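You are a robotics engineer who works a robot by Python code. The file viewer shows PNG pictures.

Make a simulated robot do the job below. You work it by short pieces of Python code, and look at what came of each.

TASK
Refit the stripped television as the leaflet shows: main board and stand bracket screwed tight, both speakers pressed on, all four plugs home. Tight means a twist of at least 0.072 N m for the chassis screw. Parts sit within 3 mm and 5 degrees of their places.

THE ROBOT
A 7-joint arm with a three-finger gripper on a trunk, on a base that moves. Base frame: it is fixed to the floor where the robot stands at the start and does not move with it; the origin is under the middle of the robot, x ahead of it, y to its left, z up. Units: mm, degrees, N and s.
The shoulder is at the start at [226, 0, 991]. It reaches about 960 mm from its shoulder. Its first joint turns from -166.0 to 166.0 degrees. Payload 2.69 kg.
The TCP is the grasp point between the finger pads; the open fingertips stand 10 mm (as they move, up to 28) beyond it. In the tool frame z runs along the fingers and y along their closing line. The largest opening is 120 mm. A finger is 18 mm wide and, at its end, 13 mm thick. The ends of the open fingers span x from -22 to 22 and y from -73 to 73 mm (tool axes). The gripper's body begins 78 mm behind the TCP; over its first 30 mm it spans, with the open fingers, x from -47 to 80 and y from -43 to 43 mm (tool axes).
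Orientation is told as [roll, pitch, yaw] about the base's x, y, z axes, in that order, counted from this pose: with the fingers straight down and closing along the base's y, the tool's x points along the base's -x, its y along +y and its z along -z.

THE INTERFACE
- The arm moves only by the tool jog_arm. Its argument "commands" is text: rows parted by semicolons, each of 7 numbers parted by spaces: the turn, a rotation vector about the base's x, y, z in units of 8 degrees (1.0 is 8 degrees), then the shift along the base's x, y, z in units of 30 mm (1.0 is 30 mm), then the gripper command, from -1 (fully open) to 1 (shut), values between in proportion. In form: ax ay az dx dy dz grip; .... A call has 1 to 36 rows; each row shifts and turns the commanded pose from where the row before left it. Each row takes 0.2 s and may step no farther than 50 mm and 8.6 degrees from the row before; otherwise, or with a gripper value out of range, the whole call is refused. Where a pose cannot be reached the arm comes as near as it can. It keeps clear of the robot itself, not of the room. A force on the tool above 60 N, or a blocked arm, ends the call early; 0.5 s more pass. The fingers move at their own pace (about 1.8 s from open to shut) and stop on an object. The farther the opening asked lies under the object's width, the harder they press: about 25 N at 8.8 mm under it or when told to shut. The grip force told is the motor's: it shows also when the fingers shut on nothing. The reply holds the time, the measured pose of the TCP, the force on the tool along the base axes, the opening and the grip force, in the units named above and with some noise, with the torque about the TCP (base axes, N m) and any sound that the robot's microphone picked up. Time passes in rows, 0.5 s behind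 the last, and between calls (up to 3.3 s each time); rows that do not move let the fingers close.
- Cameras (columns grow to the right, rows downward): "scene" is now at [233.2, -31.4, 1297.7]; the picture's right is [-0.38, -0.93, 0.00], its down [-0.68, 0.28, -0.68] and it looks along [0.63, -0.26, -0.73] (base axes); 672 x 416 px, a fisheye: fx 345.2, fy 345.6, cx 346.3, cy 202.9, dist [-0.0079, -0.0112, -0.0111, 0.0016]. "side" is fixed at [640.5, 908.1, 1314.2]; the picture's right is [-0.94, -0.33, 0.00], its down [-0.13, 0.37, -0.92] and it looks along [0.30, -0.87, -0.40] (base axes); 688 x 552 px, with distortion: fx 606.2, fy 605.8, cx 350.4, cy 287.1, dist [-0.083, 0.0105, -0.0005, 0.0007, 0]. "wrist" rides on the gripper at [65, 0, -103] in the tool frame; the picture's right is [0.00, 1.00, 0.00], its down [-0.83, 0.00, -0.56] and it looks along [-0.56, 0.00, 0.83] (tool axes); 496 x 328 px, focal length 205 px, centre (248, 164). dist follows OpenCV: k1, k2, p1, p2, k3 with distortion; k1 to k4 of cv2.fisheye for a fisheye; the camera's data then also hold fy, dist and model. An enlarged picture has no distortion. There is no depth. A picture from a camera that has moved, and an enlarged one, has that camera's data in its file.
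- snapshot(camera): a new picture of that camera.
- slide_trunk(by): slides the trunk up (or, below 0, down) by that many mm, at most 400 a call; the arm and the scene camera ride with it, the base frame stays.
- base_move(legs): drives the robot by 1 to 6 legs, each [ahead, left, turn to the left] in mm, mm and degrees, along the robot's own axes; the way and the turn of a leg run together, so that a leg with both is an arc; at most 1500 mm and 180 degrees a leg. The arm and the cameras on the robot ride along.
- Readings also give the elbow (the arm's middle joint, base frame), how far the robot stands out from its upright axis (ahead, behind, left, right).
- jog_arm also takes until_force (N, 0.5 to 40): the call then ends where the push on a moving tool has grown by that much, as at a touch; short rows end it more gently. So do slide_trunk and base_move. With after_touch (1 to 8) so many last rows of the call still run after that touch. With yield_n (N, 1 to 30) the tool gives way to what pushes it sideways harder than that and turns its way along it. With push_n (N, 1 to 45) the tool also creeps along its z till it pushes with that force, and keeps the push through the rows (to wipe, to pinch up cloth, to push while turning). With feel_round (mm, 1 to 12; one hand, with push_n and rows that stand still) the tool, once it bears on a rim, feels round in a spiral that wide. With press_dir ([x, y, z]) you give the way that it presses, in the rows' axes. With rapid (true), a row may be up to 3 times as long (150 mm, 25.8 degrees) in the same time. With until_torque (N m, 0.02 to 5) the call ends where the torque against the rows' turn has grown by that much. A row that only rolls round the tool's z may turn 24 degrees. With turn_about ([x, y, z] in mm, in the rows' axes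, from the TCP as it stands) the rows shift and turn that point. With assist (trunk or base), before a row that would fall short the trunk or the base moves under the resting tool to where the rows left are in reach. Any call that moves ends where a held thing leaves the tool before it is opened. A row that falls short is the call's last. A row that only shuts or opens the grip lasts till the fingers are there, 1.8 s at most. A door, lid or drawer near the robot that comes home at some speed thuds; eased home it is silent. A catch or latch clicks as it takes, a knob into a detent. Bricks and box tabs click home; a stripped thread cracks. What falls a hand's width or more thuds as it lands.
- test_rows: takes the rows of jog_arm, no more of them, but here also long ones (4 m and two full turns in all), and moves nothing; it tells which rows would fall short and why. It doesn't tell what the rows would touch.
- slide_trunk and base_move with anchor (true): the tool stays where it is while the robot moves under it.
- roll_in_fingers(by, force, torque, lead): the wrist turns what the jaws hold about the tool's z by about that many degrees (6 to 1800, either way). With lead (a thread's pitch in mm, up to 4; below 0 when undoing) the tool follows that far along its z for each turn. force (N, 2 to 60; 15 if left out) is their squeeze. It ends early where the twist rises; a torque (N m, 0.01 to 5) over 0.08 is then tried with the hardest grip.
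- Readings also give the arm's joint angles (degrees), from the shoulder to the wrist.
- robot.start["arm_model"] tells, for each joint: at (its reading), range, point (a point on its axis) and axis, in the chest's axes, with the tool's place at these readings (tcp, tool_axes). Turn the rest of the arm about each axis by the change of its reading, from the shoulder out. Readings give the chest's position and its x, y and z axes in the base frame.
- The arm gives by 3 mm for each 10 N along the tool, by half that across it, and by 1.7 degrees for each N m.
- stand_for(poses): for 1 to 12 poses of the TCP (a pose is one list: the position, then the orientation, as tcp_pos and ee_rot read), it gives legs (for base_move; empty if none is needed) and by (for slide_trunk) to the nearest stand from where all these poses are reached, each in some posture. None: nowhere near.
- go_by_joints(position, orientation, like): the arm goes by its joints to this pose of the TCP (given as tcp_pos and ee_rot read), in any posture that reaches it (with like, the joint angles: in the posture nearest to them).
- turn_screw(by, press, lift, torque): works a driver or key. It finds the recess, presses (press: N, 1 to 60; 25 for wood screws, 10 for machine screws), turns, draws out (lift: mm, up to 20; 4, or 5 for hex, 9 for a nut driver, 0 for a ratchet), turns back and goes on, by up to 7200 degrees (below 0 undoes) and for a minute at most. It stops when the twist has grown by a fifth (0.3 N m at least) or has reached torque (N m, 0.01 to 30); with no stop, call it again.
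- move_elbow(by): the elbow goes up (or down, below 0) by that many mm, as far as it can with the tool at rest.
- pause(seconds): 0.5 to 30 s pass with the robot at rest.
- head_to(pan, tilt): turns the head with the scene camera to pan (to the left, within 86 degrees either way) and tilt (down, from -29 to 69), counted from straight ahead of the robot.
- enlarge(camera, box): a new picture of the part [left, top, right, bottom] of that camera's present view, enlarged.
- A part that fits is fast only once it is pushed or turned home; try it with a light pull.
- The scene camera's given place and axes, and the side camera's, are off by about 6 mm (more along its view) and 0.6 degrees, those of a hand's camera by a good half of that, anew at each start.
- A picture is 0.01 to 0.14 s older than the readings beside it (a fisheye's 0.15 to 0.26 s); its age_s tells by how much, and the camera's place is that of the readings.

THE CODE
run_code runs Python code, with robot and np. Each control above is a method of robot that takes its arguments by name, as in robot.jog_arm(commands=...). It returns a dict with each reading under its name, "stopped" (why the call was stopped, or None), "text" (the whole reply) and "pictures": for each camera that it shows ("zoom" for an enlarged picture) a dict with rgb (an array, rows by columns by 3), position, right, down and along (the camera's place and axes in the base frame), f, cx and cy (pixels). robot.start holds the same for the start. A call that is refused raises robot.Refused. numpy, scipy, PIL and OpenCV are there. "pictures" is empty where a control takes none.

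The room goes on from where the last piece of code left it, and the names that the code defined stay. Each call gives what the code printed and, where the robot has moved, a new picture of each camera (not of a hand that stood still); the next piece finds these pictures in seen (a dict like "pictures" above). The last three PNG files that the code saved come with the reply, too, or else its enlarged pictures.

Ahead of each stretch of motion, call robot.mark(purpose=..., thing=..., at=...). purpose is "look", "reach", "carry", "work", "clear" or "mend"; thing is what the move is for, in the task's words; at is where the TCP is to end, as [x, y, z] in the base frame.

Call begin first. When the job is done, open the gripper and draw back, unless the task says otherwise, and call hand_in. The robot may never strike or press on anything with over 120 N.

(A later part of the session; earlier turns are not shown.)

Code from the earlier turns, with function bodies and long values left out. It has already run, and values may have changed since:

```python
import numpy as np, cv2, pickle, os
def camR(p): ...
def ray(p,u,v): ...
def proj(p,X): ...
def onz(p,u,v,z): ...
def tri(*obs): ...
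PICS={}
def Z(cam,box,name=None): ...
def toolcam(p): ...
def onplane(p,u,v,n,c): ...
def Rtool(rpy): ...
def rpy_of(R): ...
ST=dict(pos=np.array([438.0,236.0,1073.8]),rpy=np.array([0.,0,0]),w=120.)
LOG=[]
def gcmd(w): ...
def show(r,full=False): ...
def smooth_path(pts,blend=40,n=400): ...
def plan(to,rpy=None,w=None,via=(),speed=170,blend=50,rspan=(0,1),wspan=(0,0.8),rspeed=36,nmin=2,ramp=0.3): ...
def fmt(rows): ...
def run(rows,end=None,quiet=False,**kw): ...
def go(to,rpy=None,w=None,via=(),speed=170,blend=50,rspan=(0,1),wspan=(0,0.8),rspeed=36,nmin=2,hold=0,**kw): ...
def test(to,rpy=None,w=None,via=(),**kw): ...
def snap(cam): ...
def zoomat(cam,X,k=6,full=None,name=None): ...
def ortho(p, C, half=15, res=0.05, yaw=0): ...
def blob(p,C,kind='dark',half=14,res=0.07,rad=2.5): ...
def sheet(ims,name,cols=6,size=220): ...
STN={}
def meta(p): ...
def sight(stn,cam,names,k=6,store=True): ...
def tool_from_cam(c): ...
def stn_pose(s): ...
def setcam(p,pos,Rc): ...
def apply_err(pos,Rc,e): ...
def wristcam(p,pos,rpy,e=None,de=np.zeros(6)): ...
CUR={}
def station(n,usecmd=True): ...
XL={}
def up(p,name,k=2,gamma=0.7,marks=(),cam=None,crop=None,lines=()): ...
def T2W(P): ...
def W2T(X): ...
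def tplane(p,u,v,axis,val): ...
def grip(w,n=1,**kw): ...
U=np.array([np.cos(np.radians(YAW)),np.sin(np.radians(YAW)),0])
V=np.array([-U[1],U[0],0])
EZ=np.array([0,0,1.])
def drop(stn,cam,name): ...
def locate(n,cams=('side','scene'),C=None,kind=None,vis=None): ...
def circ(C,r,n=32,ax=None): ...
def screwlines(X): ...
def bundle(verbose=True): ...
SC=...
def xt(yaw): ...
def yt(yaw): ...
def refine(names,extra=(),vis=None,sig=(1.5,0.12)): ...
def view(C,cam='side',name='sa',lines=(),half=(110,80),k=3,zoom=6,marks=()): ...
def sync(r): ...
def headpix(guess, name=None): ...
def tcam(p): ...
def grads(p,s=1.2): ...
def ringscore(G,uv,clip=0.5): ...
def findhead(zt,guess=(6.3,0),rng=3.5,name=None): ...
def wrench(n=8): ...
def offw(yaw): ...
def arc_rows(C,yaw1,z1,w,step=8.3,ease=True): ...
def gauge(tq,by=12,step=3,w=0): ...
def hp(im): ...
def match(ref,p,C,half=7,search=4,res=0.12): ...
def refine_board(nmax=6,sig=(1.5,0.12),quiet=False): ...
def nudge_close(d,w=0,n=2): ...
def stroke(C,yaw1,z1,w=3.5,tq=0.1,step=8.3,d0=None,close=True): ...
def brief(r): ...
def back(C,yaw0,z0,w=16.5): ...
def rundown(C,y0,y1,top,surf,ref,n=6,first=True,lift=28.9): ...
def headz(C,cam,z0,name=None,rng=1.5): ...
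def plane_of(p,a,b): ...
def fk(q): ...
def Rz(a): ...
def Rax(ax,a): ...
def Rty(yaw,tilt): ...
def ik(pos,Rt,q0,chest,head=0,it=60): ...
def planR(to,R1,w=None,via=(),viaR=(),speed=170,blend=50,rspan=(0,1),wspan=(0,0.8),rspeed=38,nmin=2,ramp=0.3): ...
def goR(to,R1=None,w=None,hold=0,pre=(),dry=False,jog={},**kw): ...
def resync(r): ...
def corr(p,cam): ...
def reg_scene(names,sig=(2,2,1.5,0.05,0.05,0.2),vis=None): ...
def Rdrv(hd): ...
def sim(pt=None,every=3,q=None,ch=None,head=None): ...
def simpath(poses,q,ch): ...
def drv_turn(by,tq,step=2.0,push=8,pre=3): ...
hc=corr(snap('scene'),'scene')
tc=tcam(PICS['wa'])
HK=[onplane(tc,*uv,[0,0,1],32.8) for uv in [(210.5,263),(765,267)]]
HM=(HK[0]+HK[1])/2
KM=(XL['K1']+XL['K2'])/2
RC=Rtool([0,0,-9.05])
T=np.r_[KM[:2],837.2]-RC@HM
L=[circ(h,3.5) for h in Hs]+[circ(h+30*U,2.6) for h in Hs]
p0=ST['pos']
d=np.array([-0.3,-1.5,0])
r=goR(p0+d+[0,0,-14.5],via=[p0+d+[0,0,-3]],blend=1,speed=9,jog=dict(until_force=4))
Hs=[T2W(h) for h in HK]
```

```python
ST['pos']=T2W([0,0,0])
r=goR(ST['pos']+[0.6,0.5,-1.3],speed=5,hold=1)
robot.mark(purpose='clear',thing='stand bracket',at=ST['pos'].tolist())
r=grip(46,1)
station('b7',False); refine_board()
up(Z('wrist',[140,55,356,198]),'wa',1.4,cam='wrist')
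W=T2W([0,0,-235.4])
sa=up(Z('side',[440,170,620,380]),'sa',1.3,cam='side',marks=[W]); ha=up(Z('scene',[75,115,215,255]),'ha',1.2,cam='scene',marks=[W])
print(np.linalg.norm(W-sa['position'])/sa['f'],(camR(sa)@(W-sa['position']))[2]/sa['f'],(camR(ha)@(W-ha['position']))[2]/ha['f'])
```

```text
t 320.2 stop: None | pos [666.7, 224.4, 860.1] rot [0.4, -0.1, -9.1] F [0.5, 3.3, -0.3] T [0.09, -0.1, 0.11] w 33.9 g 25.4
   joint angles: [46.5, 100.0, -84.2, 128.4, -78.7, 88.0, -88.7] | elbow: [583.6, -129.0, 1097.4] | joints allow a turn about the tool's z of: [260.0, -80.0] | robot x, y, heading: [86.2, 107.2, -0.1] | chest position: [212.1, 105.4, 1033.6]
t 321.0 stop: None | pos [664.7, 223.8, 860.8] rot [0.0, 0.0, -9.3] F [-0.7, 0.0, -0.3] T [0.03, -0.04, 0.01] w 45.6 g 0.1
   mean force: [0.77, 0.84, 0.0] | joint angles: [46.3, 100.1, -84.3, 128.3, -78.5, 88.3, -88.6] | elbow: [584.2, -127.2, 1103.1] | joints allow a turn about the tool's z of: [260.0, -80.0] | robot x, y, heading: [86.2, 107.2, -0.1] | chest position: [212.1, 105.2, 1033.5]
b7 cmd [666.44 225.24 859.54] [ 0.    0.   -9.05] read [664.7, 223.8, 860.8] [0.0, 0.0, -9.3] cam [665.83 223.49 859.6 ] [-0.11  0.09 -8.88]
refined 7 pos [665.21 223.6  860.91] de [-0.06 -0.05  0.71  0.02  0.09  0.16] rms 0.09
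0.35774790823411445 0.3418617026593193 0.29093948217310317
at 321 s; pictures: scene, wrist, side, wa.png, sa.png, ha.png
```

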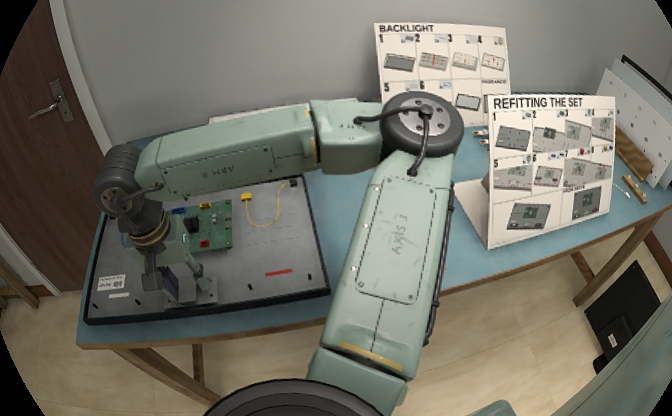

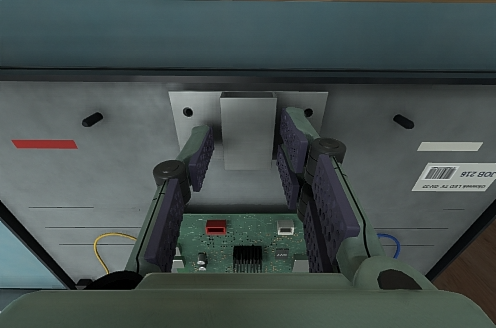

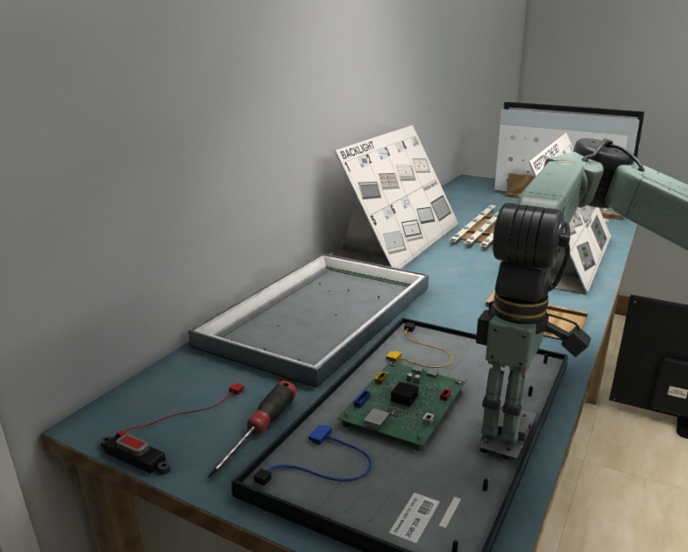

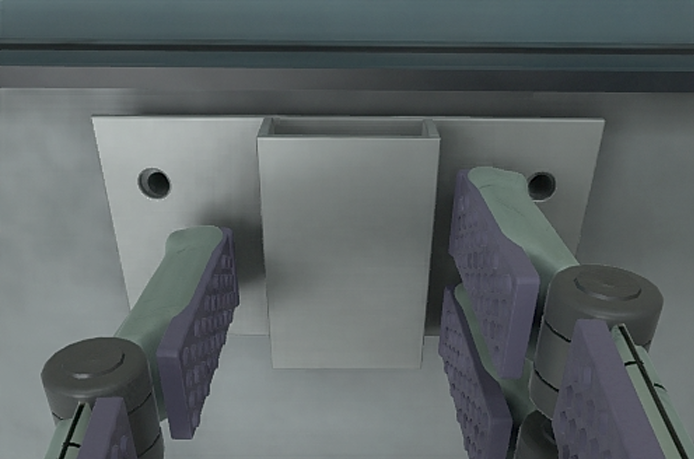

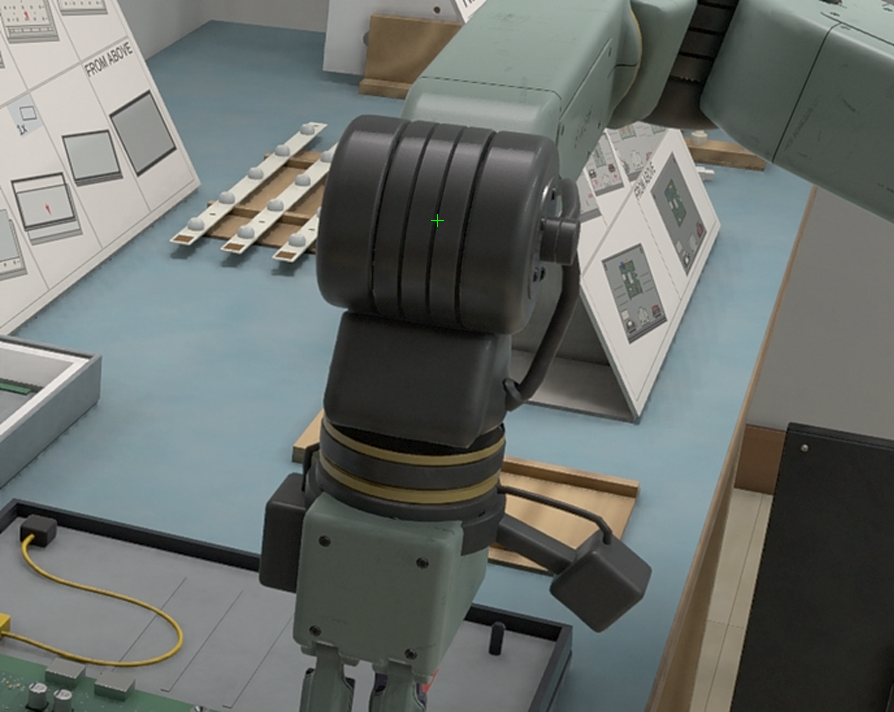

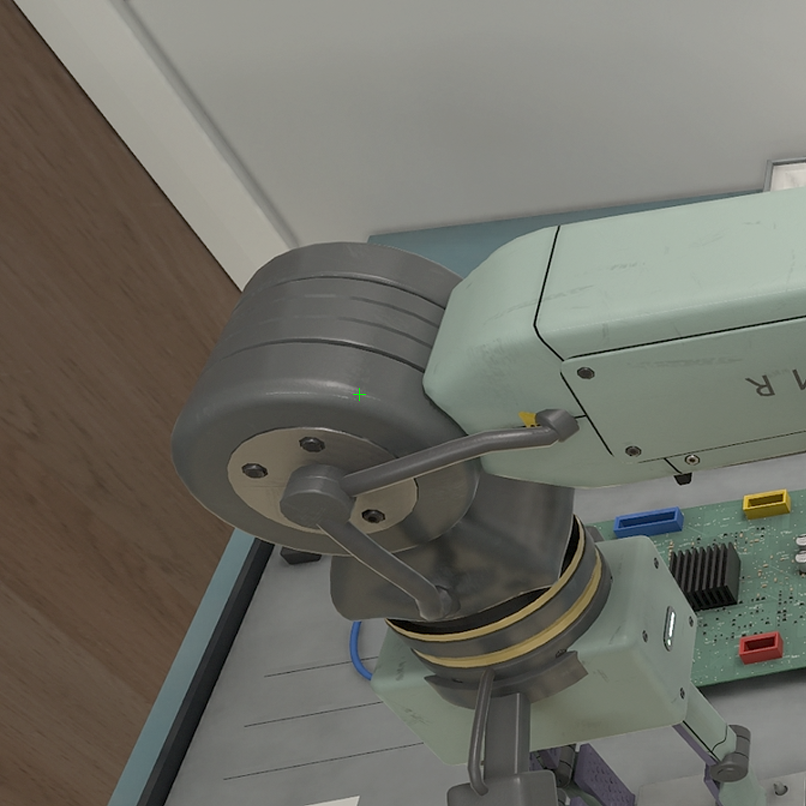

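```python
ST['pos']=T2W([0,0,0]); ST['rpy']=np.array([0,0,-9.05]); p0=ST['pos']
OFFV=np.array([-6.3,0,0]); S3=SC[2]+[-0.4,0.1,0]; T=np.r_[(S3-offw(-9.05))[:2],853]
robot.mark(purpose='reach',thing='chassis screw',at=[T[0],T[1],840])
kw=dict(via=[p0+[0,0,50],np.r_[T[:2],905]],blend=30,wspan=(0.15,0.7))
planR(T,RC,20,**kw); sim(every=30)
r=goR(T,RC,20,hold=1,**kw)
station('k1',False); VIS=[]
h,sc=findhead(W2T(S3)[2],W2T(S3)[:2]); print('head',W2T(S3),h,sc)
KZ=826.5
for n in ['K1','K2']:
    for cam in ['side','scene']:
        Cc=np.r_[XL[n][:2],KZ]; p=corr(zoomat(cam,Cc,6,corr(snap(cam),cam)),cam); im,_=ortho(p,Cc,6,0.04); im=(255*(im/255.)**0.6).astype(np.uint8); cv2.circle(im,(150,150),87,(0,255,255),1); VIS.append(im)
sheet(VIS,'sheet.png',cols=5,size=240)
view(KM+15*U+8*EZ,'side','sa',half=(240,170),k=1.6);
```

```text
0 q [ 47. 100. -84. 128. -79.  88. -89.] e 0.0 el [ 581. -128. 1100.] wr [ 665.  224. 1096.] tcp [665. 224. 861.] 
24 q [  88.   90.  -82.   89.  -91.   98. -170.] e 0.0 el [ 357. -254. 1036.] wr [ 713. -285. 1088.] tcp [ 713. -285.  853.] 
t 326.3 stop: None | pos [715.6, -283.6, 853.0] rot [0.1, -0.1, -9.0] F [0.3, -0.2, 0.6] T [0.02, -0.01, 0.0] w 20.8 g 0.1
   joint angles: [88.6, 92.5, -84.6, 89.4, -87.4, 95.3, -170.2] | elbow: [353.1, -254.6, 1049.1] | joints allow a turn about the tool's z of: [340.0, 0.0] | robot x, y, heading: [86.2, 107.2, -0.1] | chest position: [212.1, 105.3, 1033.6]
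k1 cmd [ 713.33 -284.62  853.  ] [ 0.    0.   -9.05] read [715.6, -283.6, 853.0] [0.1, -0.1, -9.0] cam [ 714.66 -283.83  852.53] [ 0.1  -0.12 -8.82]
head [-4.6  -1.24 34.71] [-5.3  -0.64] 1.1620799324166913
at 326 s; pictures: scene, wrist, side, sheet.png, sa.png
```

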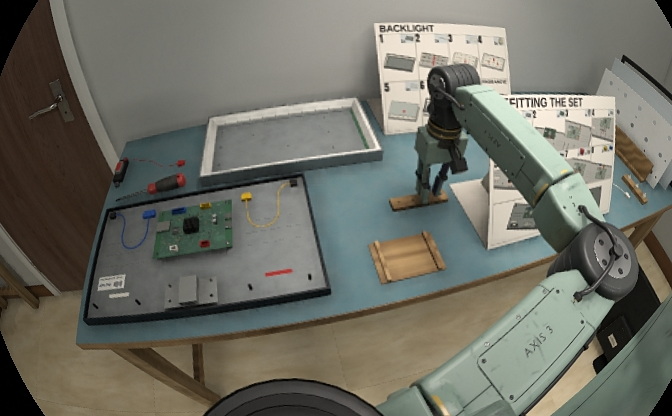

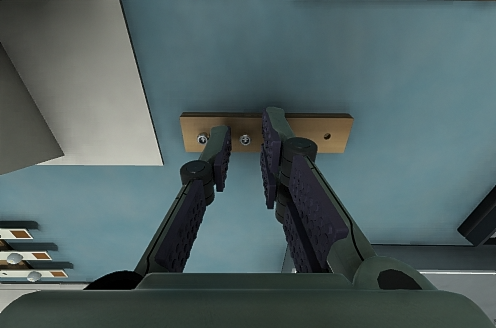

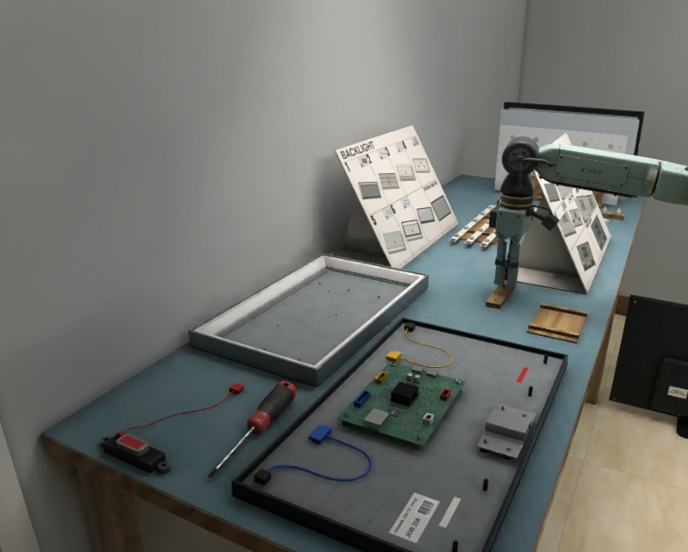

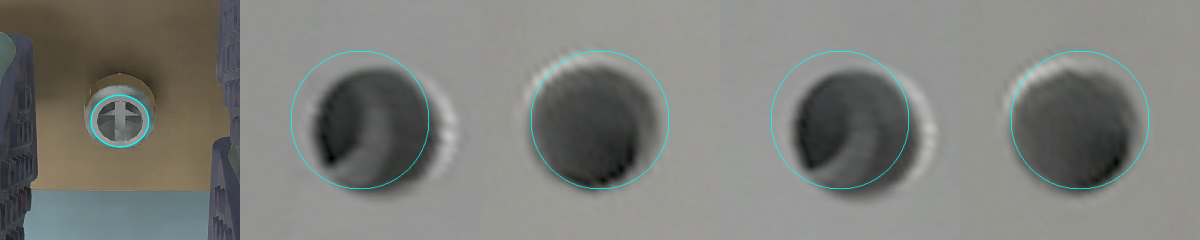

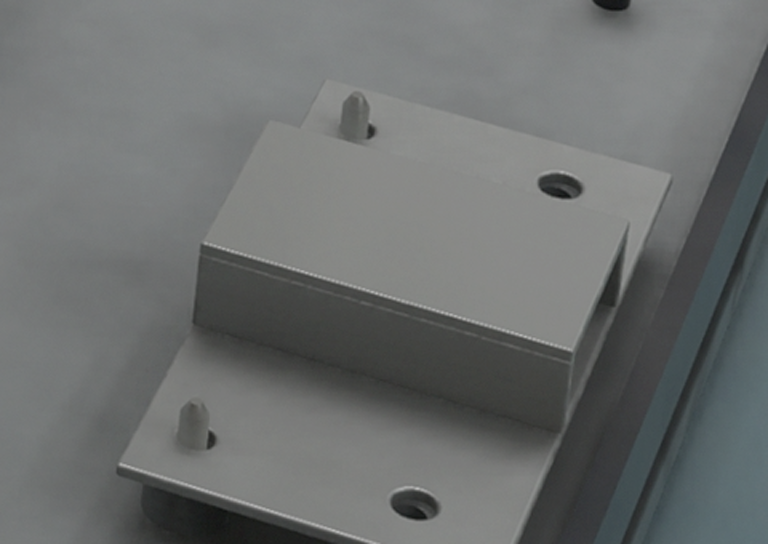

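```python
KZ=826.95
ST['pos']=CUR['pos'].copy()
r=goR(ST['pos']-0.8*U-0.5*V+[0,0,-12.2],w=18,speed=30,hold=1)
station('k1',False); VIS=[]; h,sc=findhead(W2T(S3)[2],(-6.3,0)); print('head',W2T(S3),h,sc)
if abs(h[0]+6.3)<2.5 and abs(h[1])<2.5:
    d=RC@np.r_[h-[-6.3,0],0]; d=d if np.linalg.norm(d)>0.7 else 0*d
    r=nudge_close(0.8*d); station('k1',False); zt=W2T(S3)[2]; h,sc=findhead(zt,(-6.3,0)); SH=np.r_[h,zt]; print(SH)
    if 8.6<r['gripper_width']<9.6:
        C=XL['K2']; R=Rtool([0,0,-3]); T=C-R@SH; p0=ST['pos']
        robot.mark(purpose='carry',thing='chassis screw',at=[T[0],T[1],856])
        r=goR([T[0],T[1],KZ+SH[2]+12.3+3.5],R,via=[[p0[0],p0[1],897],[T[0],T[1],897]],speed=170,blend=22,rspan=(0.5,0.9),hold=2)
        station('k2',False); refine_board(); print(findhead(SH[2],(-6.3,0))); tip=T2W(SH+[0,0,12.3]); print('tip',tip,C)
        view(tip,lines=[circ(tip,2.5),circ(C,2.5)]); view(tip,'scene','ha',lines=[circ(tip,2.5),circ(C,2.5)])
sheet(VIS,'sheet.png',cols=3,size=300)
```

```text
t 327.2 stop: None | pos [713.7, -284.5, 841.9] rot [0.1, 0.0, -9.0] F [-0.5, -0.6, 0.6] T [0.0, 0.01, 0.01] w 18.1 g 0.0
   joint angles: [88.8, 91.7, -85.5, 89.7, -88.3, 94.5, -170.1] | elbow: [353.0, -253.4, 1047.5] | joints allow a turn about the tool's z of: [340.0, 0.0] | robot x, y, heading: [86.2, 107.2, -0.1] | chest position: [212.1, 105.2, 1033.6]
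k1 cmd [ 714.26 -284.08  840.57] [ 0.    0.   -9.05] read [713.7, -284.5, 841.9] [0.1, 0.0, -9.0] cam [ 712.79 -284.6   840.93] [-0.02 -0.03 -8.72]
head [-6.39 -0.09 23.35] [-6.4 -0.4] 1.2189336059366016
t 328.3 stop: None | pos [713.7, -284.4, 842.2] rot [0.1, -0.1, -9.0] F [0.1, -0.7, 0.9] T [0.0, 0.01, 0.0] w 8.6 g 25.0
   mean force: [-0.1, -0.01, 0.15] | joint angles: [88.8, 91.7, -85.5, 89.8, -88.2, 94.5, -170.1] | elbow: [353.0, -253.4, 1047.5] | joints allow a turn about the tool's z of: [340.0, 0.0] | robot x, y, heading: [86.2, 107.2, -0.1] | chest position: [212.1, 105.3, 1033.6]
k1 cmd [ 714.26 -284.08  840.57] [ 0.    0.   -9.05] read [713.7, -284.4, 842.2] [0.1, -0.1, -9.0] cam [ 712.86 -284.49  841.27] [-0.02 -0.06 -8.71]
[-6.45 -0.   23.68]
at 328 s; pictures: scene, wrist, side, sheet.png
```

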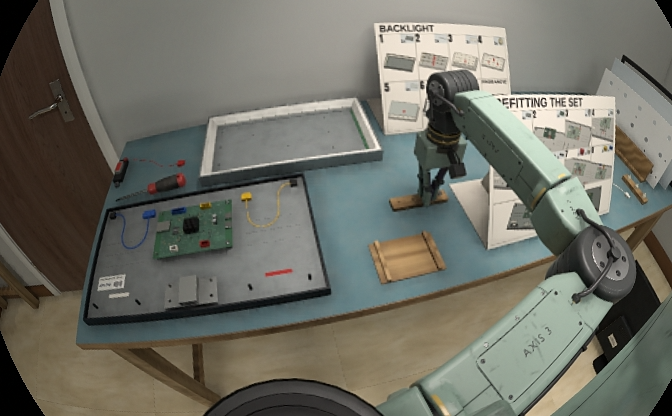

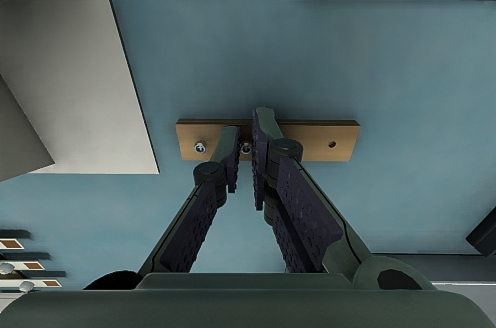

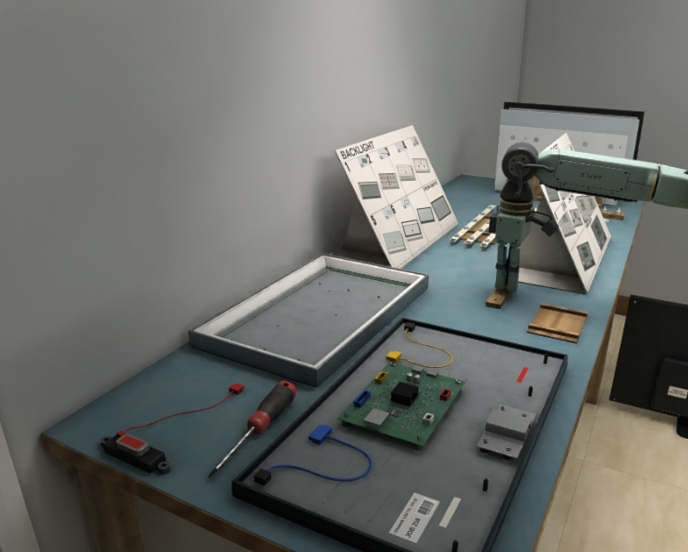

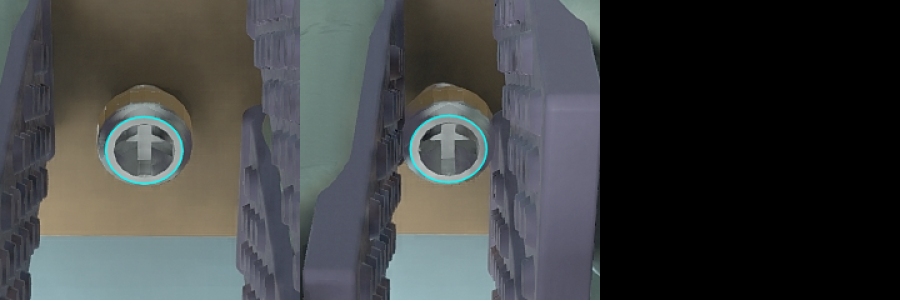

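```python
VIS=[]
r=run([np.r_[np.zeros(6),gcmd(14)],np.r_[0,0,0,0,0,-1.7/30,gcmd(14)],np.r_[np.zeros(6),gcmd(14)],np.r_[np.zeros(6),1],np.r_[np.zeros(6),1]],dict(pos=CUR['pos']-[0,0,1.7],w=0))
station('k1',False); zt=W2T(S3)[2]; h,sc=findhead(zt,(-6.3,0)); SH=np.r_[h,zt]; print(SH)
if 8.55<r['gripper_width']<9.7 and zt<23:
    C=XL['K2']; R=Rtool([0,0,-3]); T=C-R@SH; p0=ST['pos']
    robot.mark(purpose='carry',thing='chassis screw',at=[T[0],T[1],856])
    r=goR([T[0],T[1],KZ+SH[2]+12.3+3.5],R,via=[[p0[0],p0[1],900],[T[0],T[1],900]],speed=170,blend=22,rspan=(0.5,0.9),hold=2)
    station('k2',False); refine_board(); print(findhead(SH[2],(-6.3,0))); tip=T2W(SH+[0,0,12.3]); print('tip',tip,C)
    view(tip,lines=[circ(tip,2.5),circ(C,2.5)]); view(tip,'scene','ha',lines=[circ(tip,2.5),circ(C,2.5)])
sheet(VIS,'sheet.png',cols=3,size=300)
```

```text
t 330.1 stop: None | pos [712.9, -283.4, 839.6] rot [0.1, 0.0, -9.0] F [-0.1, 0.6, -0.1] T [-0.01, 0.02, 0.0] w 9.1 g 25.7
   mean force: [0.17, -0.06, 0.34] | joint angles: [88.8, 91.6, -85.6, 89.8, -88.4, 94.3, -170.0] | elbow: [354.6, -254.1, 1045.0] | joints allow a turn about the tool's z of: [340.0, 0.0] | robot x, y, heading: [86.2, 107.2, -0.1] | chest position: [212.1, 105.3, 1033.6]
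k1 cmd [ 713.28 -284.45  840.04] [ 0.    0.   -9.05] read [712.9, -283.4, 839.6] [0.1, 0.0, -9.0] cam [ 713.72 -284.07  838.85] [ 0.05  0.13 -8.75]
[-6.35  0.2  21.15]
t 335.8 stop: None | pos [649.3, 267.8, 862.7] rot [0.1, -0.1, -3.2] F [0.1, -0.2, 0.2] T [-0.02, -0.04, 0.02] w 9.1 g 24.8
   mean force: [0.24, -0.06, -0.36] | joint angles: [39.4, 103.8, -85.8, 127.8, -76.6, 84.8, -88.6] | elbow: [603.3, -92.2, 1122.1] | joints allow a turn about the tool's z of: [260.0, -80.0] | robot x, y, heading: [86.2, 107.2, -0.1] | chest position: [212.1, 105.3, 1033.6]
k2 cmd [650.06 268.53 863.9 ] [ 0.  0. -3.] read [649.3, 267.8, 862.7] [0.1, -0.1, -3.2] cam [650.34 268.2  862.01] [ 0.02 -0.01 -2.94]
refined 4 pos [650.37 267.75 862.75] de [ 0.56 -0.24  0.4   0.03  0.04  0.07] rms 0.11
(array([-6.5,  0.1]), np.float64(0.7978636750110918))
tip [656.74 267.67 829.31] [656.41 268.4  824.89]
at 336 s; pictures: scene, wrist, side, sa.png, ha.png, sheet.png
```

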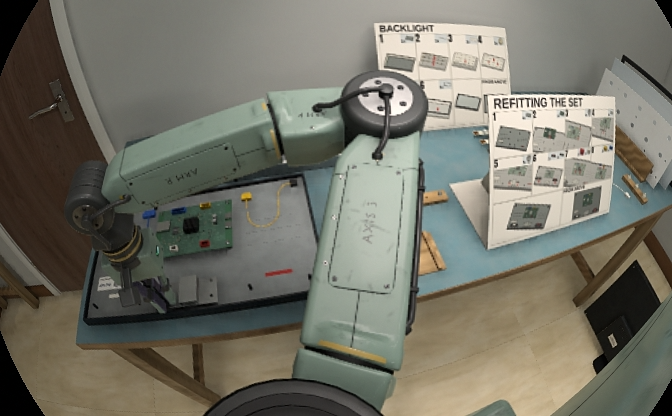

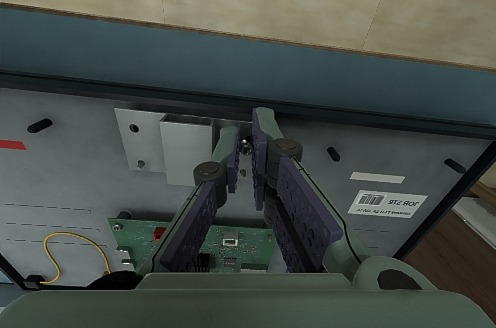

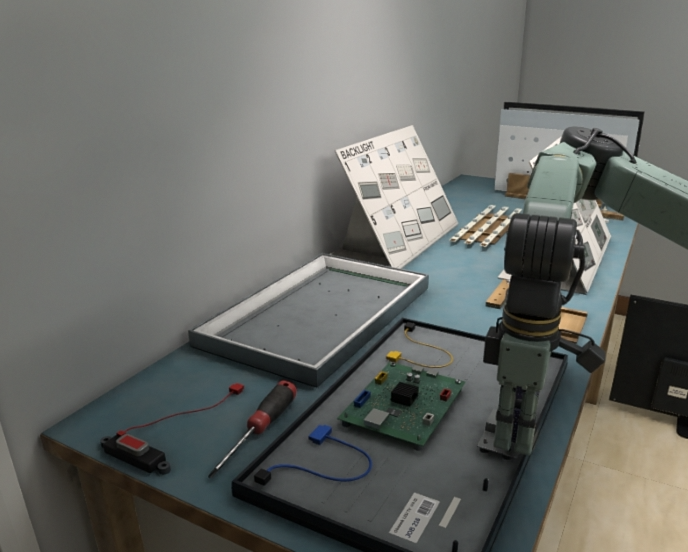

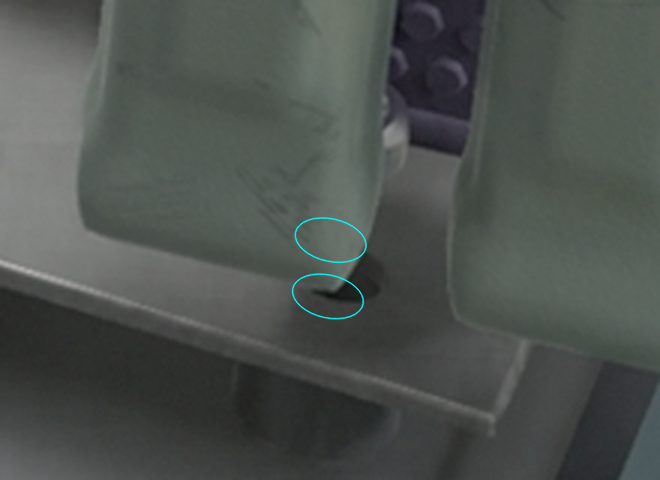

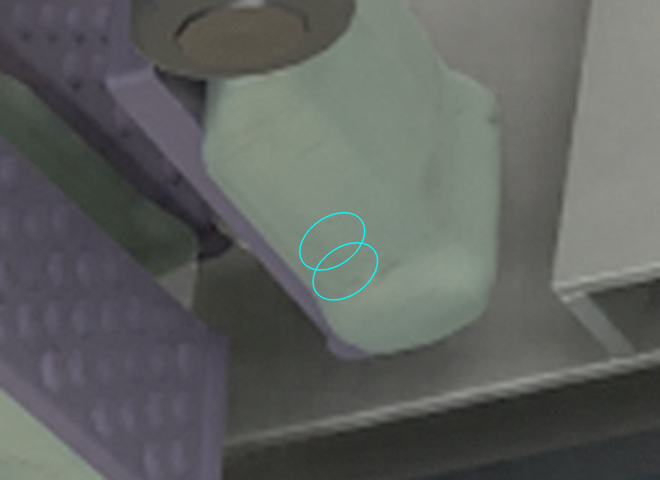

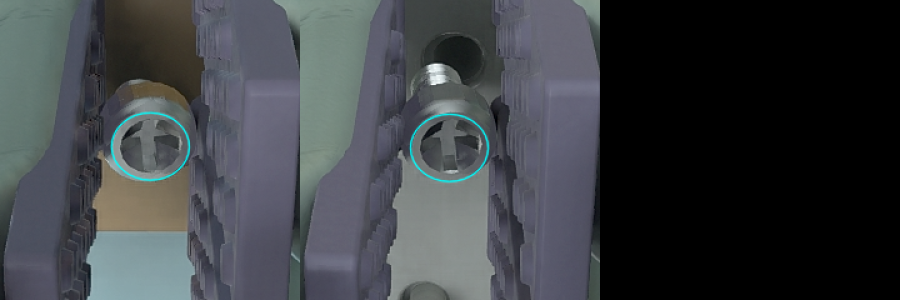

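```python
TIP=SH+[-0.15,-1.6,12.2]
wa=view(T2W(SH+[0,0,8]),'wrist','wa',half=(90,100),k=4,lines=[circ(T2W(TIP),2.5),circ(C,2.5)],marks=[T2W(SH)]);
```

```text
at 336 s; pictures: wa.png
```

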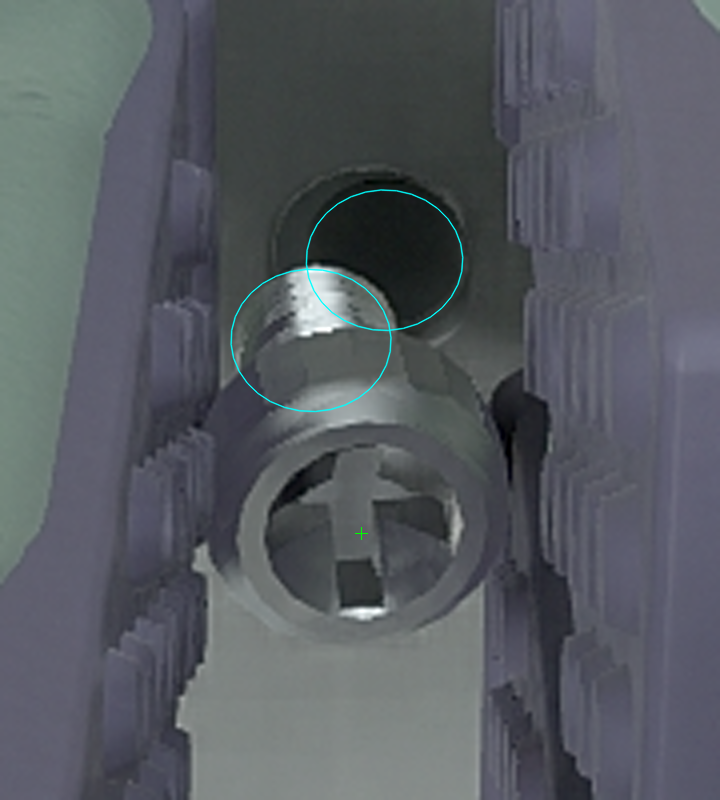

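```python
TIP=SH+[0,-1.45,12.2]; tip=T2W(TIP); ST['pos']=T2W([0,0,0]); p0=ST['pos']; d=np.r_[(C-tip)[:2],0]+[-0.15,0,0]; print(d)
r=goR(p0+d+[0,-0.9,-7.3],via=[p0+d+[0,0,-1.3],p0+d+[0,0,-5]],blend=0.6,speed=5,hold=1,jog=dict(until_force=4))
station('k2',False); refine_board(); VIS=[]; print(findhead(SH[2],(-6.3,0))); tip=T2W(TIP); print('tip',tip,'head',T2W(SH),C)
wa=view(T2W(SH+[0,0,8]),'wrist','wa',half=(90,100),k=3,lines=[circ(C,2.5)]); view(tip,'side','sa');
```

```text
[-0.4   2.17  0.  ]
t 339.1 stop: stopped in row 13: the force on the tool changed by as much as was asked; the commanded pose now lies on the row's line, as far along as the tool got | pos [649.6, 269.3, 855.0] rot [0.1, -0.1, -3.2] F [0.5, -0.9, -0.4] T [-0.02, 0.02, 0.02] w 9.1 g 24.9
   joint angles: [38.9, 103.3, -86.9, 128.0, -77.7, 84.2, -88.2] | elbow: [608.3, -87.4, 1121.7] | joints allow a turn about the tool's z of: [260.0, -80.0] | robot x, y, heading: [86.2, 107.2, -0.1] | chest position: [212.1, 105.3, 1033.7] | stopped in row 13: the force on the tool changed by as much as was asked; the commanded pose now lies on the row's line, as far along as the tool got
k2 cmd [649.6 269.3 855. ] [ 0.  0. -3.] read [649.6, 269.3, 855.0] [0.1, -0.1, -3.2] cam [650.24 269.02 854.51] [ 0.06 -0.01 -2.9 ]
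refined 4 pos [649.78 268.97 854.95] de [-0.14 -0.19  0.2  -0.02  0.06  0.1 ] rms 0.11
(array([-6.65, -0.05]), np.float64(1.0417343447276446))
tip [656.06 267.43 821.6 ] head [656.13 268.86 833.8 ] [656.41 268.4  824.89]
at 339 s; pictures: scene, wrist, side, wa.png, sa.png
```

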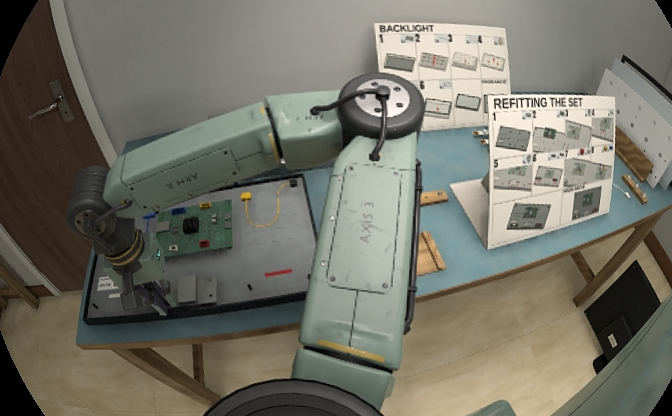

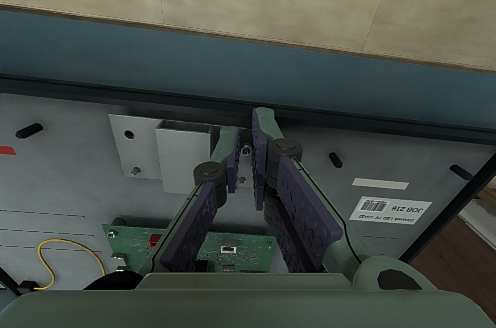

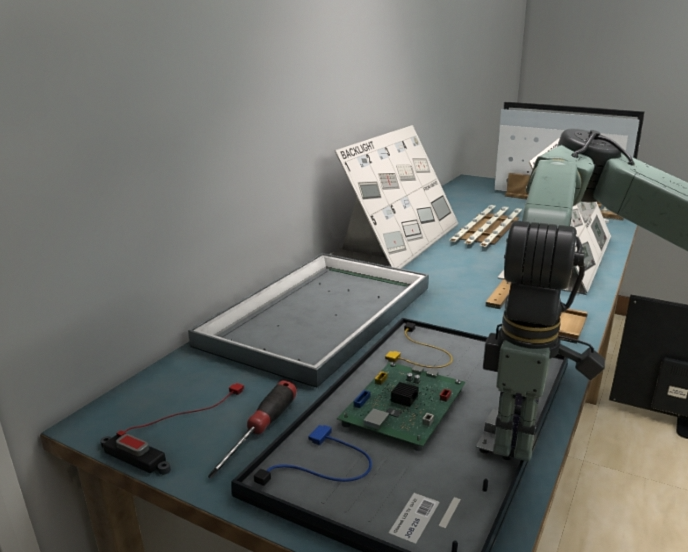

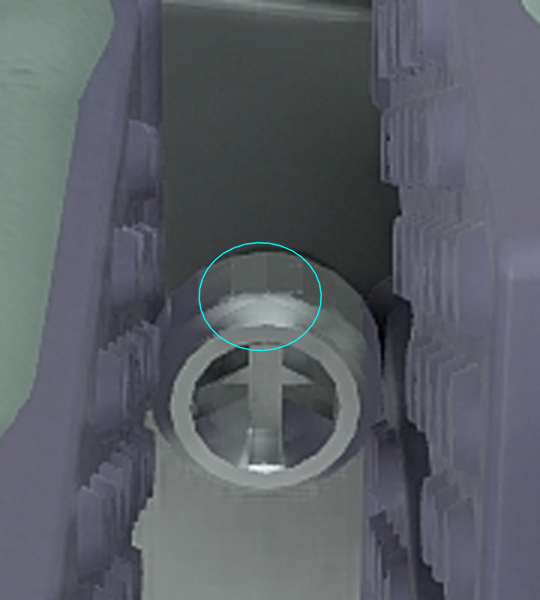

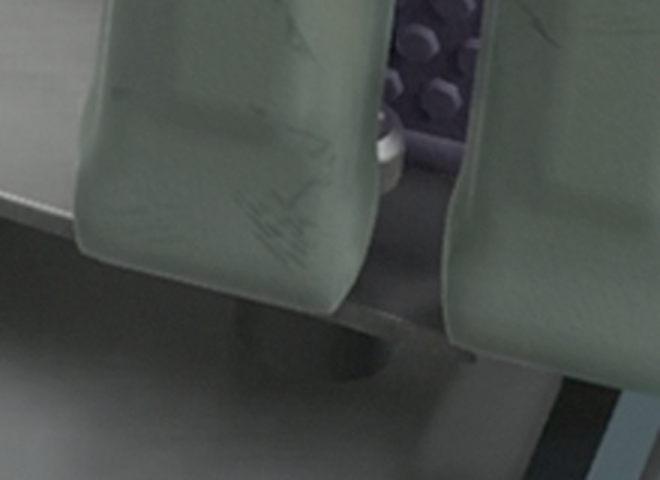

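```python
def quick_station():
    STN['t']=dict(pos=ST['pos'],rpy=ST['rpy'],r=LOG[-1],wcam=meta(snap('wrist')),usecmd=False); CUR['pos'],CUR['rpy']=stn_pose(STN['t']); CUR['de']=np.zeros(6)
def cycles(C,y0,y1,top,surf,n,held=False,wo=15.):
    for k in range(n):
        zg=max(top+23.2,surf+28.4); zn=max(top-0.27+23.2,surf+28.4); rows=[]
        if not(held and k==0):
            quick_station(); refine_board(quiet=True); S=np.r_[C[:2],top]; h,sc=findhead(W2T(S)[2],OFFV[:2],rng=3); zt=T2W([0,0,0])[2]
            print('  top',round(top,2),'pred',W2T(S),'seen',h,round(sc,2),'z',round(zt,2))
            if sc<0.6 or np.abs(h-OFFV[:2]).max()>2.4: break
            ST['pos']=np.r_[C[:2],zt]-Rtool([0,0,y0])@np.r_[h,0]; d0=np.r_[C[:2],zg]-offw(y0)-ST['pos']
            ST['pos']=ST['pos']+d0; d0=d0*[0.7,0.7,0.85]
            rows+=[np.r_[0,0,0,d0/30,gcmd(wo)],np.r_[np.zeros(6),gcmd(2.5)]]
        else: zg=ST['pos'][2]+0.25
        rr,end=arc_rows(C,y1,zg-0.25,0 if held and k==0 else 2.5,step=13.5); ST.update(end); rows+=rr
        rows+=[np.r_[np.zeros(6),gcmd(wo)]]
        rr,end=arc_rows(C,y0,zn+0.2,wo,step=20); dz=sum(x[5] for x in rr)
        for x in rr: x[5]=0
        rr[0][5]=dz
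        r=run(rows+rr,end,quiet=True,rapid=True); brief(r); top-=0.8*(y0-y1)/360
        if r['stopped'] or np.linalg.norm(r['wrist_force'])>6: break
    return top
robot.mark(purpose='work',thing='chassis screw',at=[650,268.7,855])
ST['pos']=T2W([0,0,0]); ST['rpy']=np.array([0,0,-3.]); VIS=[]
top=cycles(C,-3,-122,833.8,KZ,4,held=True)
quick_station(); refine_board(); findhead(W2T(np.r_[C[:2],top])[2],OFFV[:2])
sheet(VIS,'sheet.png',cols=4,size=250); view(np.r_[C[:2],top],'side','sa',lines=[circ(np.r_[C[:2],top],3.62)]); view(np.r_[C[:2],top],'scene','ha',lines=[circ(np.r_[C[:2],top],3.62)]);
```

```text
t 343.3 None [650.0, 270.2, 857.7] [0.1, -0.2, -3.0] F [0.2, -0.3, -0.1] T [-0.06, 0.01, 0.05] w 15.2 0.1 []
  top 833.54 pred [-5.46 -1.1  22.94] seen [-5.3 -0.9] 1.06 z 856.47
t 348.4 None [648.0, 268.2, 856.9] [0.2, -0.2, -3.0] F [0.5, -0.3, 0.0] T [0.03, 0.02, -0.01] w 14.7 0.0 []
  top 833.27 pred [-7.24  0.68 23.49] seen [-7.   0.8] 1.11 z 856.74
t 353.1 None [650.0, 268.5, 858.1] [0.2, -0.3, -2.9] F [-0.4, -0.4, 0.1] T [-0.03, -0.02, -0.03] w 14.7 0.0 []
  top 833.01 pred [-6.99 -0.53 25.5 ] seen [-6.85 -0.5 ] 1.08 z 858.48
t 358.2 None [650.5, 269.1, 857.1] [0.2, 0.0, -3.2] F [-0.3, 0.5, 0.1] T [0.0, 0.01, 0.0] w 15.2 0.0 []
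refined 3 pos [651.03 269.29 856.18] de [ 0.33  0.15 -0.1  -0.03  0.04  0.09] rms 0.13
at 358 s; pictures: scene, wrist, side, sheet.png, sa.png, ha.png
```

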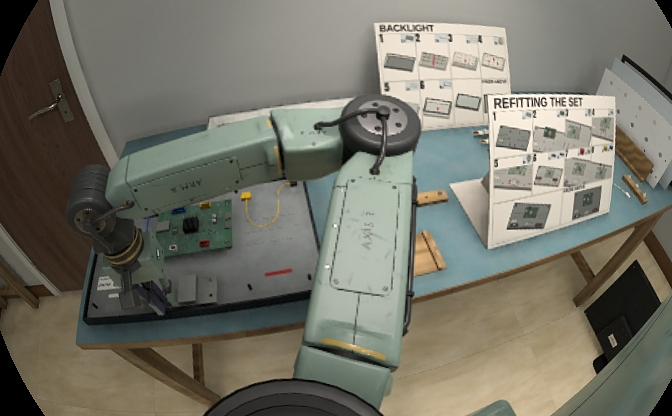

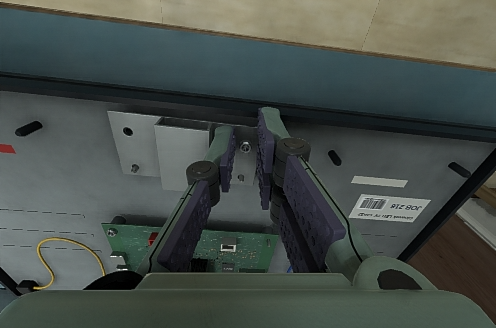

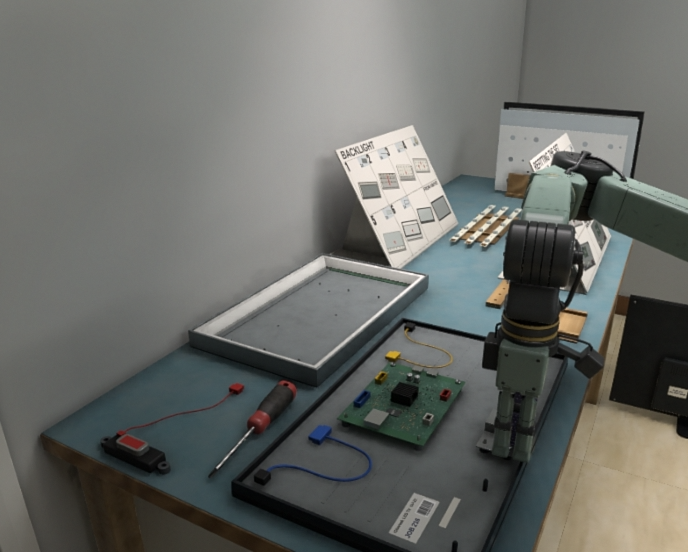

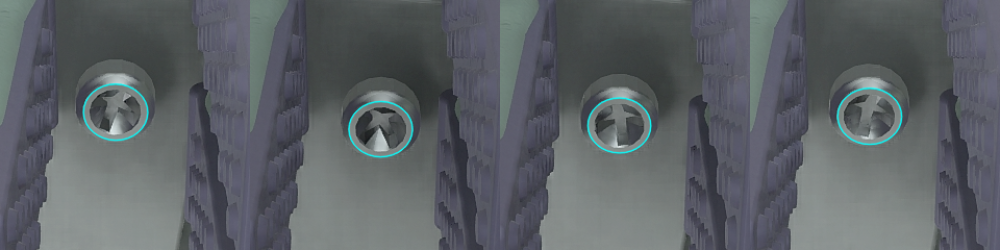

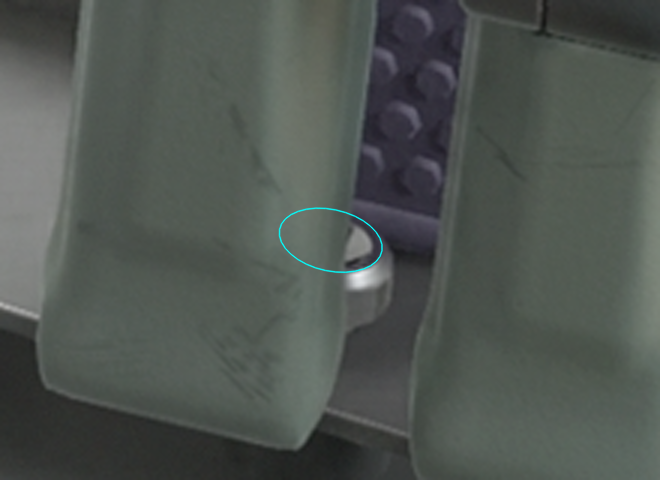

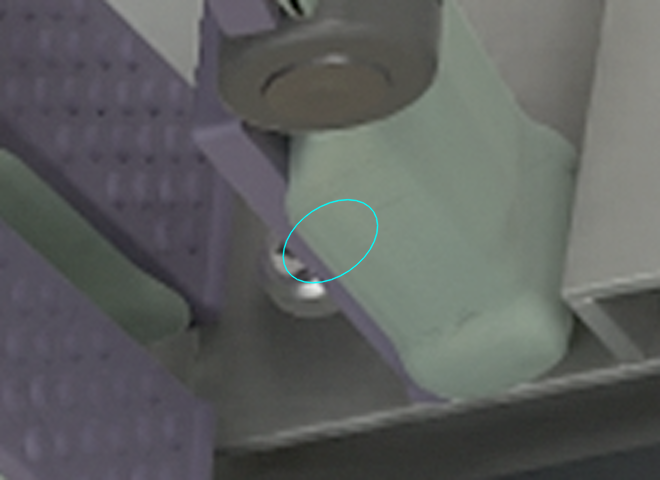

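```python
VIS=[]
top=cycles(C,-3,-122,top-0.1,KZ,5)
quick_station(); refine_board(); print(top,findhead(W2T(np.r_[C[:2],top])[2],OFFV[:2]))
sheet(VIS,'sheet.png',cols=6,size=210); view(np.r_[C[:2],top],'side','sa',lines=[circ(np.r_[C[:2],top],3.62)],half=(60,45),k=5);
```

```text
top 832.64 pred [-5.43 -0.7  23.53] seen [-5.35 -0.45] 1.03 z 856.18
t 363.2 None [648.9, 268.3, 855.7] [0.2, 0.0, -3.1] F [-0.4, -0.3, -0.2] T [0.01, 0.03, 0.04] w 15.2 0.0 []
  top 832.38 pred [-7.91  0.68 23.26] seen [-7.9  0.7] 1.09 z 855.65
t 368.1 None [649.0, 269.3, 856.0] [-0.2, 0.0, -3.1] F [-1.2, -0.1, 3.5] T [-0.02, -0.02, -0.01] w 14.9 0.0 []
  top 832.11 pred [-7.09 -0.73 23.36] seen [-7.   -0.65] 1.11 z 855.47
t 373.1 None [652.3, 269.1, 854.8] [0.0, 0.0, -3.1] F [-0.2, -0.1, 0.6] T [-0.02, -0.01, -0.03] w 14.9 0.1 []
  top 831.85 pred [-4.02  0.12 23.63] seen [-3.9  0.3] 1.08 z 855.48
t 378.1 None [647.1, 269.5, 856.5] [0.2, -0.4, -2.9] F [-0.1, 0.2, -0.4] T [-0.01, -0.03, 0.01] w 15.2 0.0 []
  top 831.58 pred [-8.74  0.08 24.47] seen [-8.65 -0.  ] 1.08 z 856.0
t 383.0 None [651.6, 269.3, 857.6] [0.2, 0.0, -3.0] F [0.3, -0.5, 0.2] T [-0.01, -0.01, -0.03] w 14.8 0.0 []
refined 3 pos [650.82 269.   856.43] de [-0.91 -0.28  0.06 -0.04  0.05  0.08] rms 0.13
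831.3200000000004 (array([-5.65, -0.25]), np.float64(1.047083253753842))
at 383 s; pictures: scene, wrist, side, sheet.png, sa.png
```

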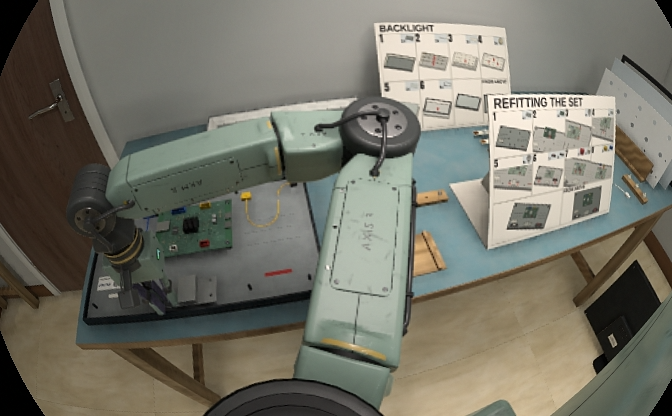

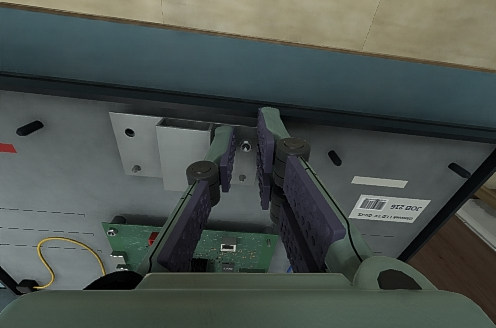

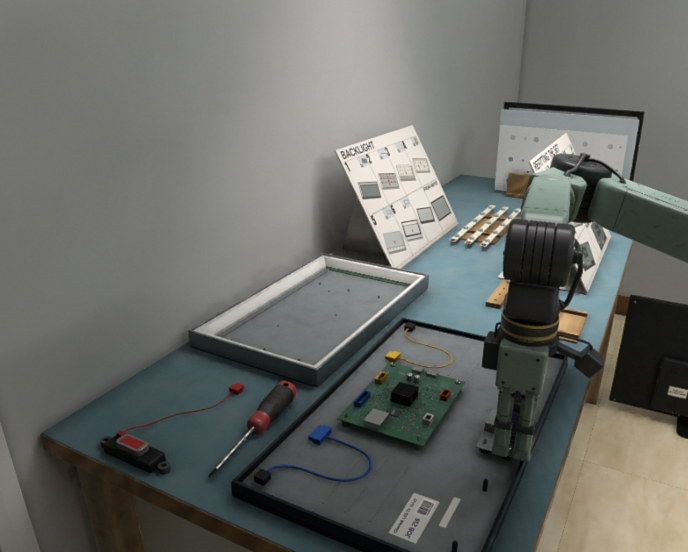

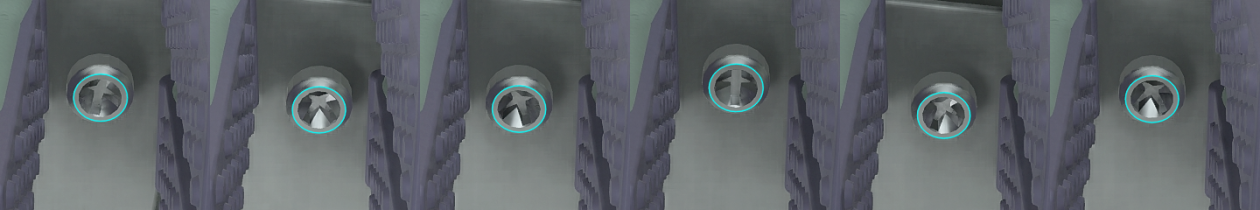

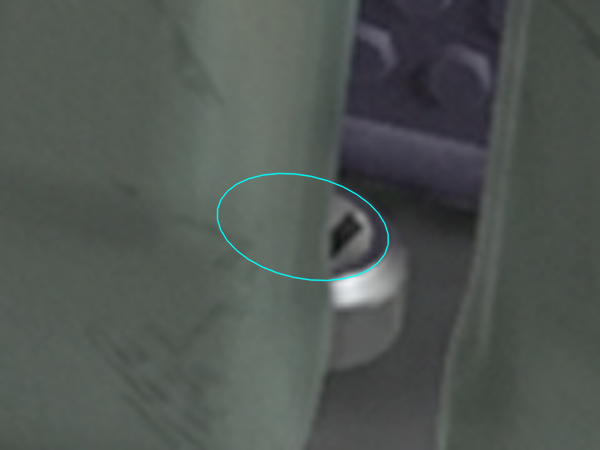

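```python
def final(C,y0,y1,top,surf,n=2,wo=15.):
    for k in range(n):
        if k: 
            r=back(C,y0,surf+28.5,w=wo)
        quick_station(); refine_board(quiet=True); S=np.r_[C[:2],top]; h,sc=findhead(W2T(S)[2],OFFV[:2],rng=3); zt=T2W([0,0,0])[2]
        print('  top',round(top,2),'pred',W2T(S),'seen',h,round(sc,2),'z',round(zt,2))
        if sc<0.6 or np.abs(h-OFFV[:2]).max()>2.6: break
        ST['pos']=np.r_[C[:2],zt]-Rtool([0,0,y0])@np.r_[h,0]; d0=np.r_[C[:2],surf+28.4]-offw(y0)-ST['pos']
        ST['pos']=ST['pos']+d0; d0=d0*[0.7,0.7,0.9]
        rows=[np.r_[0,0,0,d0/30,gcmd(wo)],np.r_[np.zeros(6),gcmd(1)]]
        rr,end=arc_rows(C,y1,surf+28.25,1,step=8.3)
        r=run(rows+rr,end,quiet=True,until_torque=0.066); brief(r)
        if r['stopped']:
            y=r['ee_rot'][2]; mid=(y0+y1)/2; y=mid+(y-mid+180)%360-180; ST['rpy']=np.array([0,0,y]); ST['pos']=np.r_[C[:2],surf+28.3]-offw(y)
        top=max(surf+4,top-0.8*(y0-ST['rpy'][2])/360); print(findhead(surf+28.3-top,OFFV[:2]))
        if r['stopped']: break
    return top
VIS=[]
top=final(C,-3,-122,831.25,KZ)
sheet(VIS,'sheet.png',cols=4,size=250); view(np.r_[C[:2],top],'side','sa',lines=[circ(np.r_[C[:2],top],3.62)],half=(60,45),k=5);
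```

```text
top 831.25 pred [-5.65 -0.38 25.17] seen [-5.65 -0.25] 1.06 z 856.43
t 387.2 None [658.2, 274.6, 855.3] [0.0, -0.2, -122.2] F [2.4, -1.2, 2.6] T [0.01, -0.01, 0.01] w 8.8 24.7 []
(array([-6.05, -0.05]), np.float64(1.1457125905341856))
t 390.0 None [648.9, 267.9, 856.2] [-0.1, 0.0, -2.9] F [-0.9, -0.2, 2.9] T [0.0, 0.03, 0.0] w 14.9 0.1 []
  top 830.99 pred [-7.65  1.24 24.41] seen [-7.6   1.25] 1.11 z 855.39
t 395.5 None [658.2, 272.8, 855.0] [0.1, -0.7, -122.0] F [-3.2, -5.5, 0.3] T [-0.1, 0.09, -0.03] w 8.8 24.5 []
(array([-6.2, -0. ]), np.float64(1.1159313445467236))
at 395 s; pictures: scene, wrist, side, sheet.png, sa.png
```

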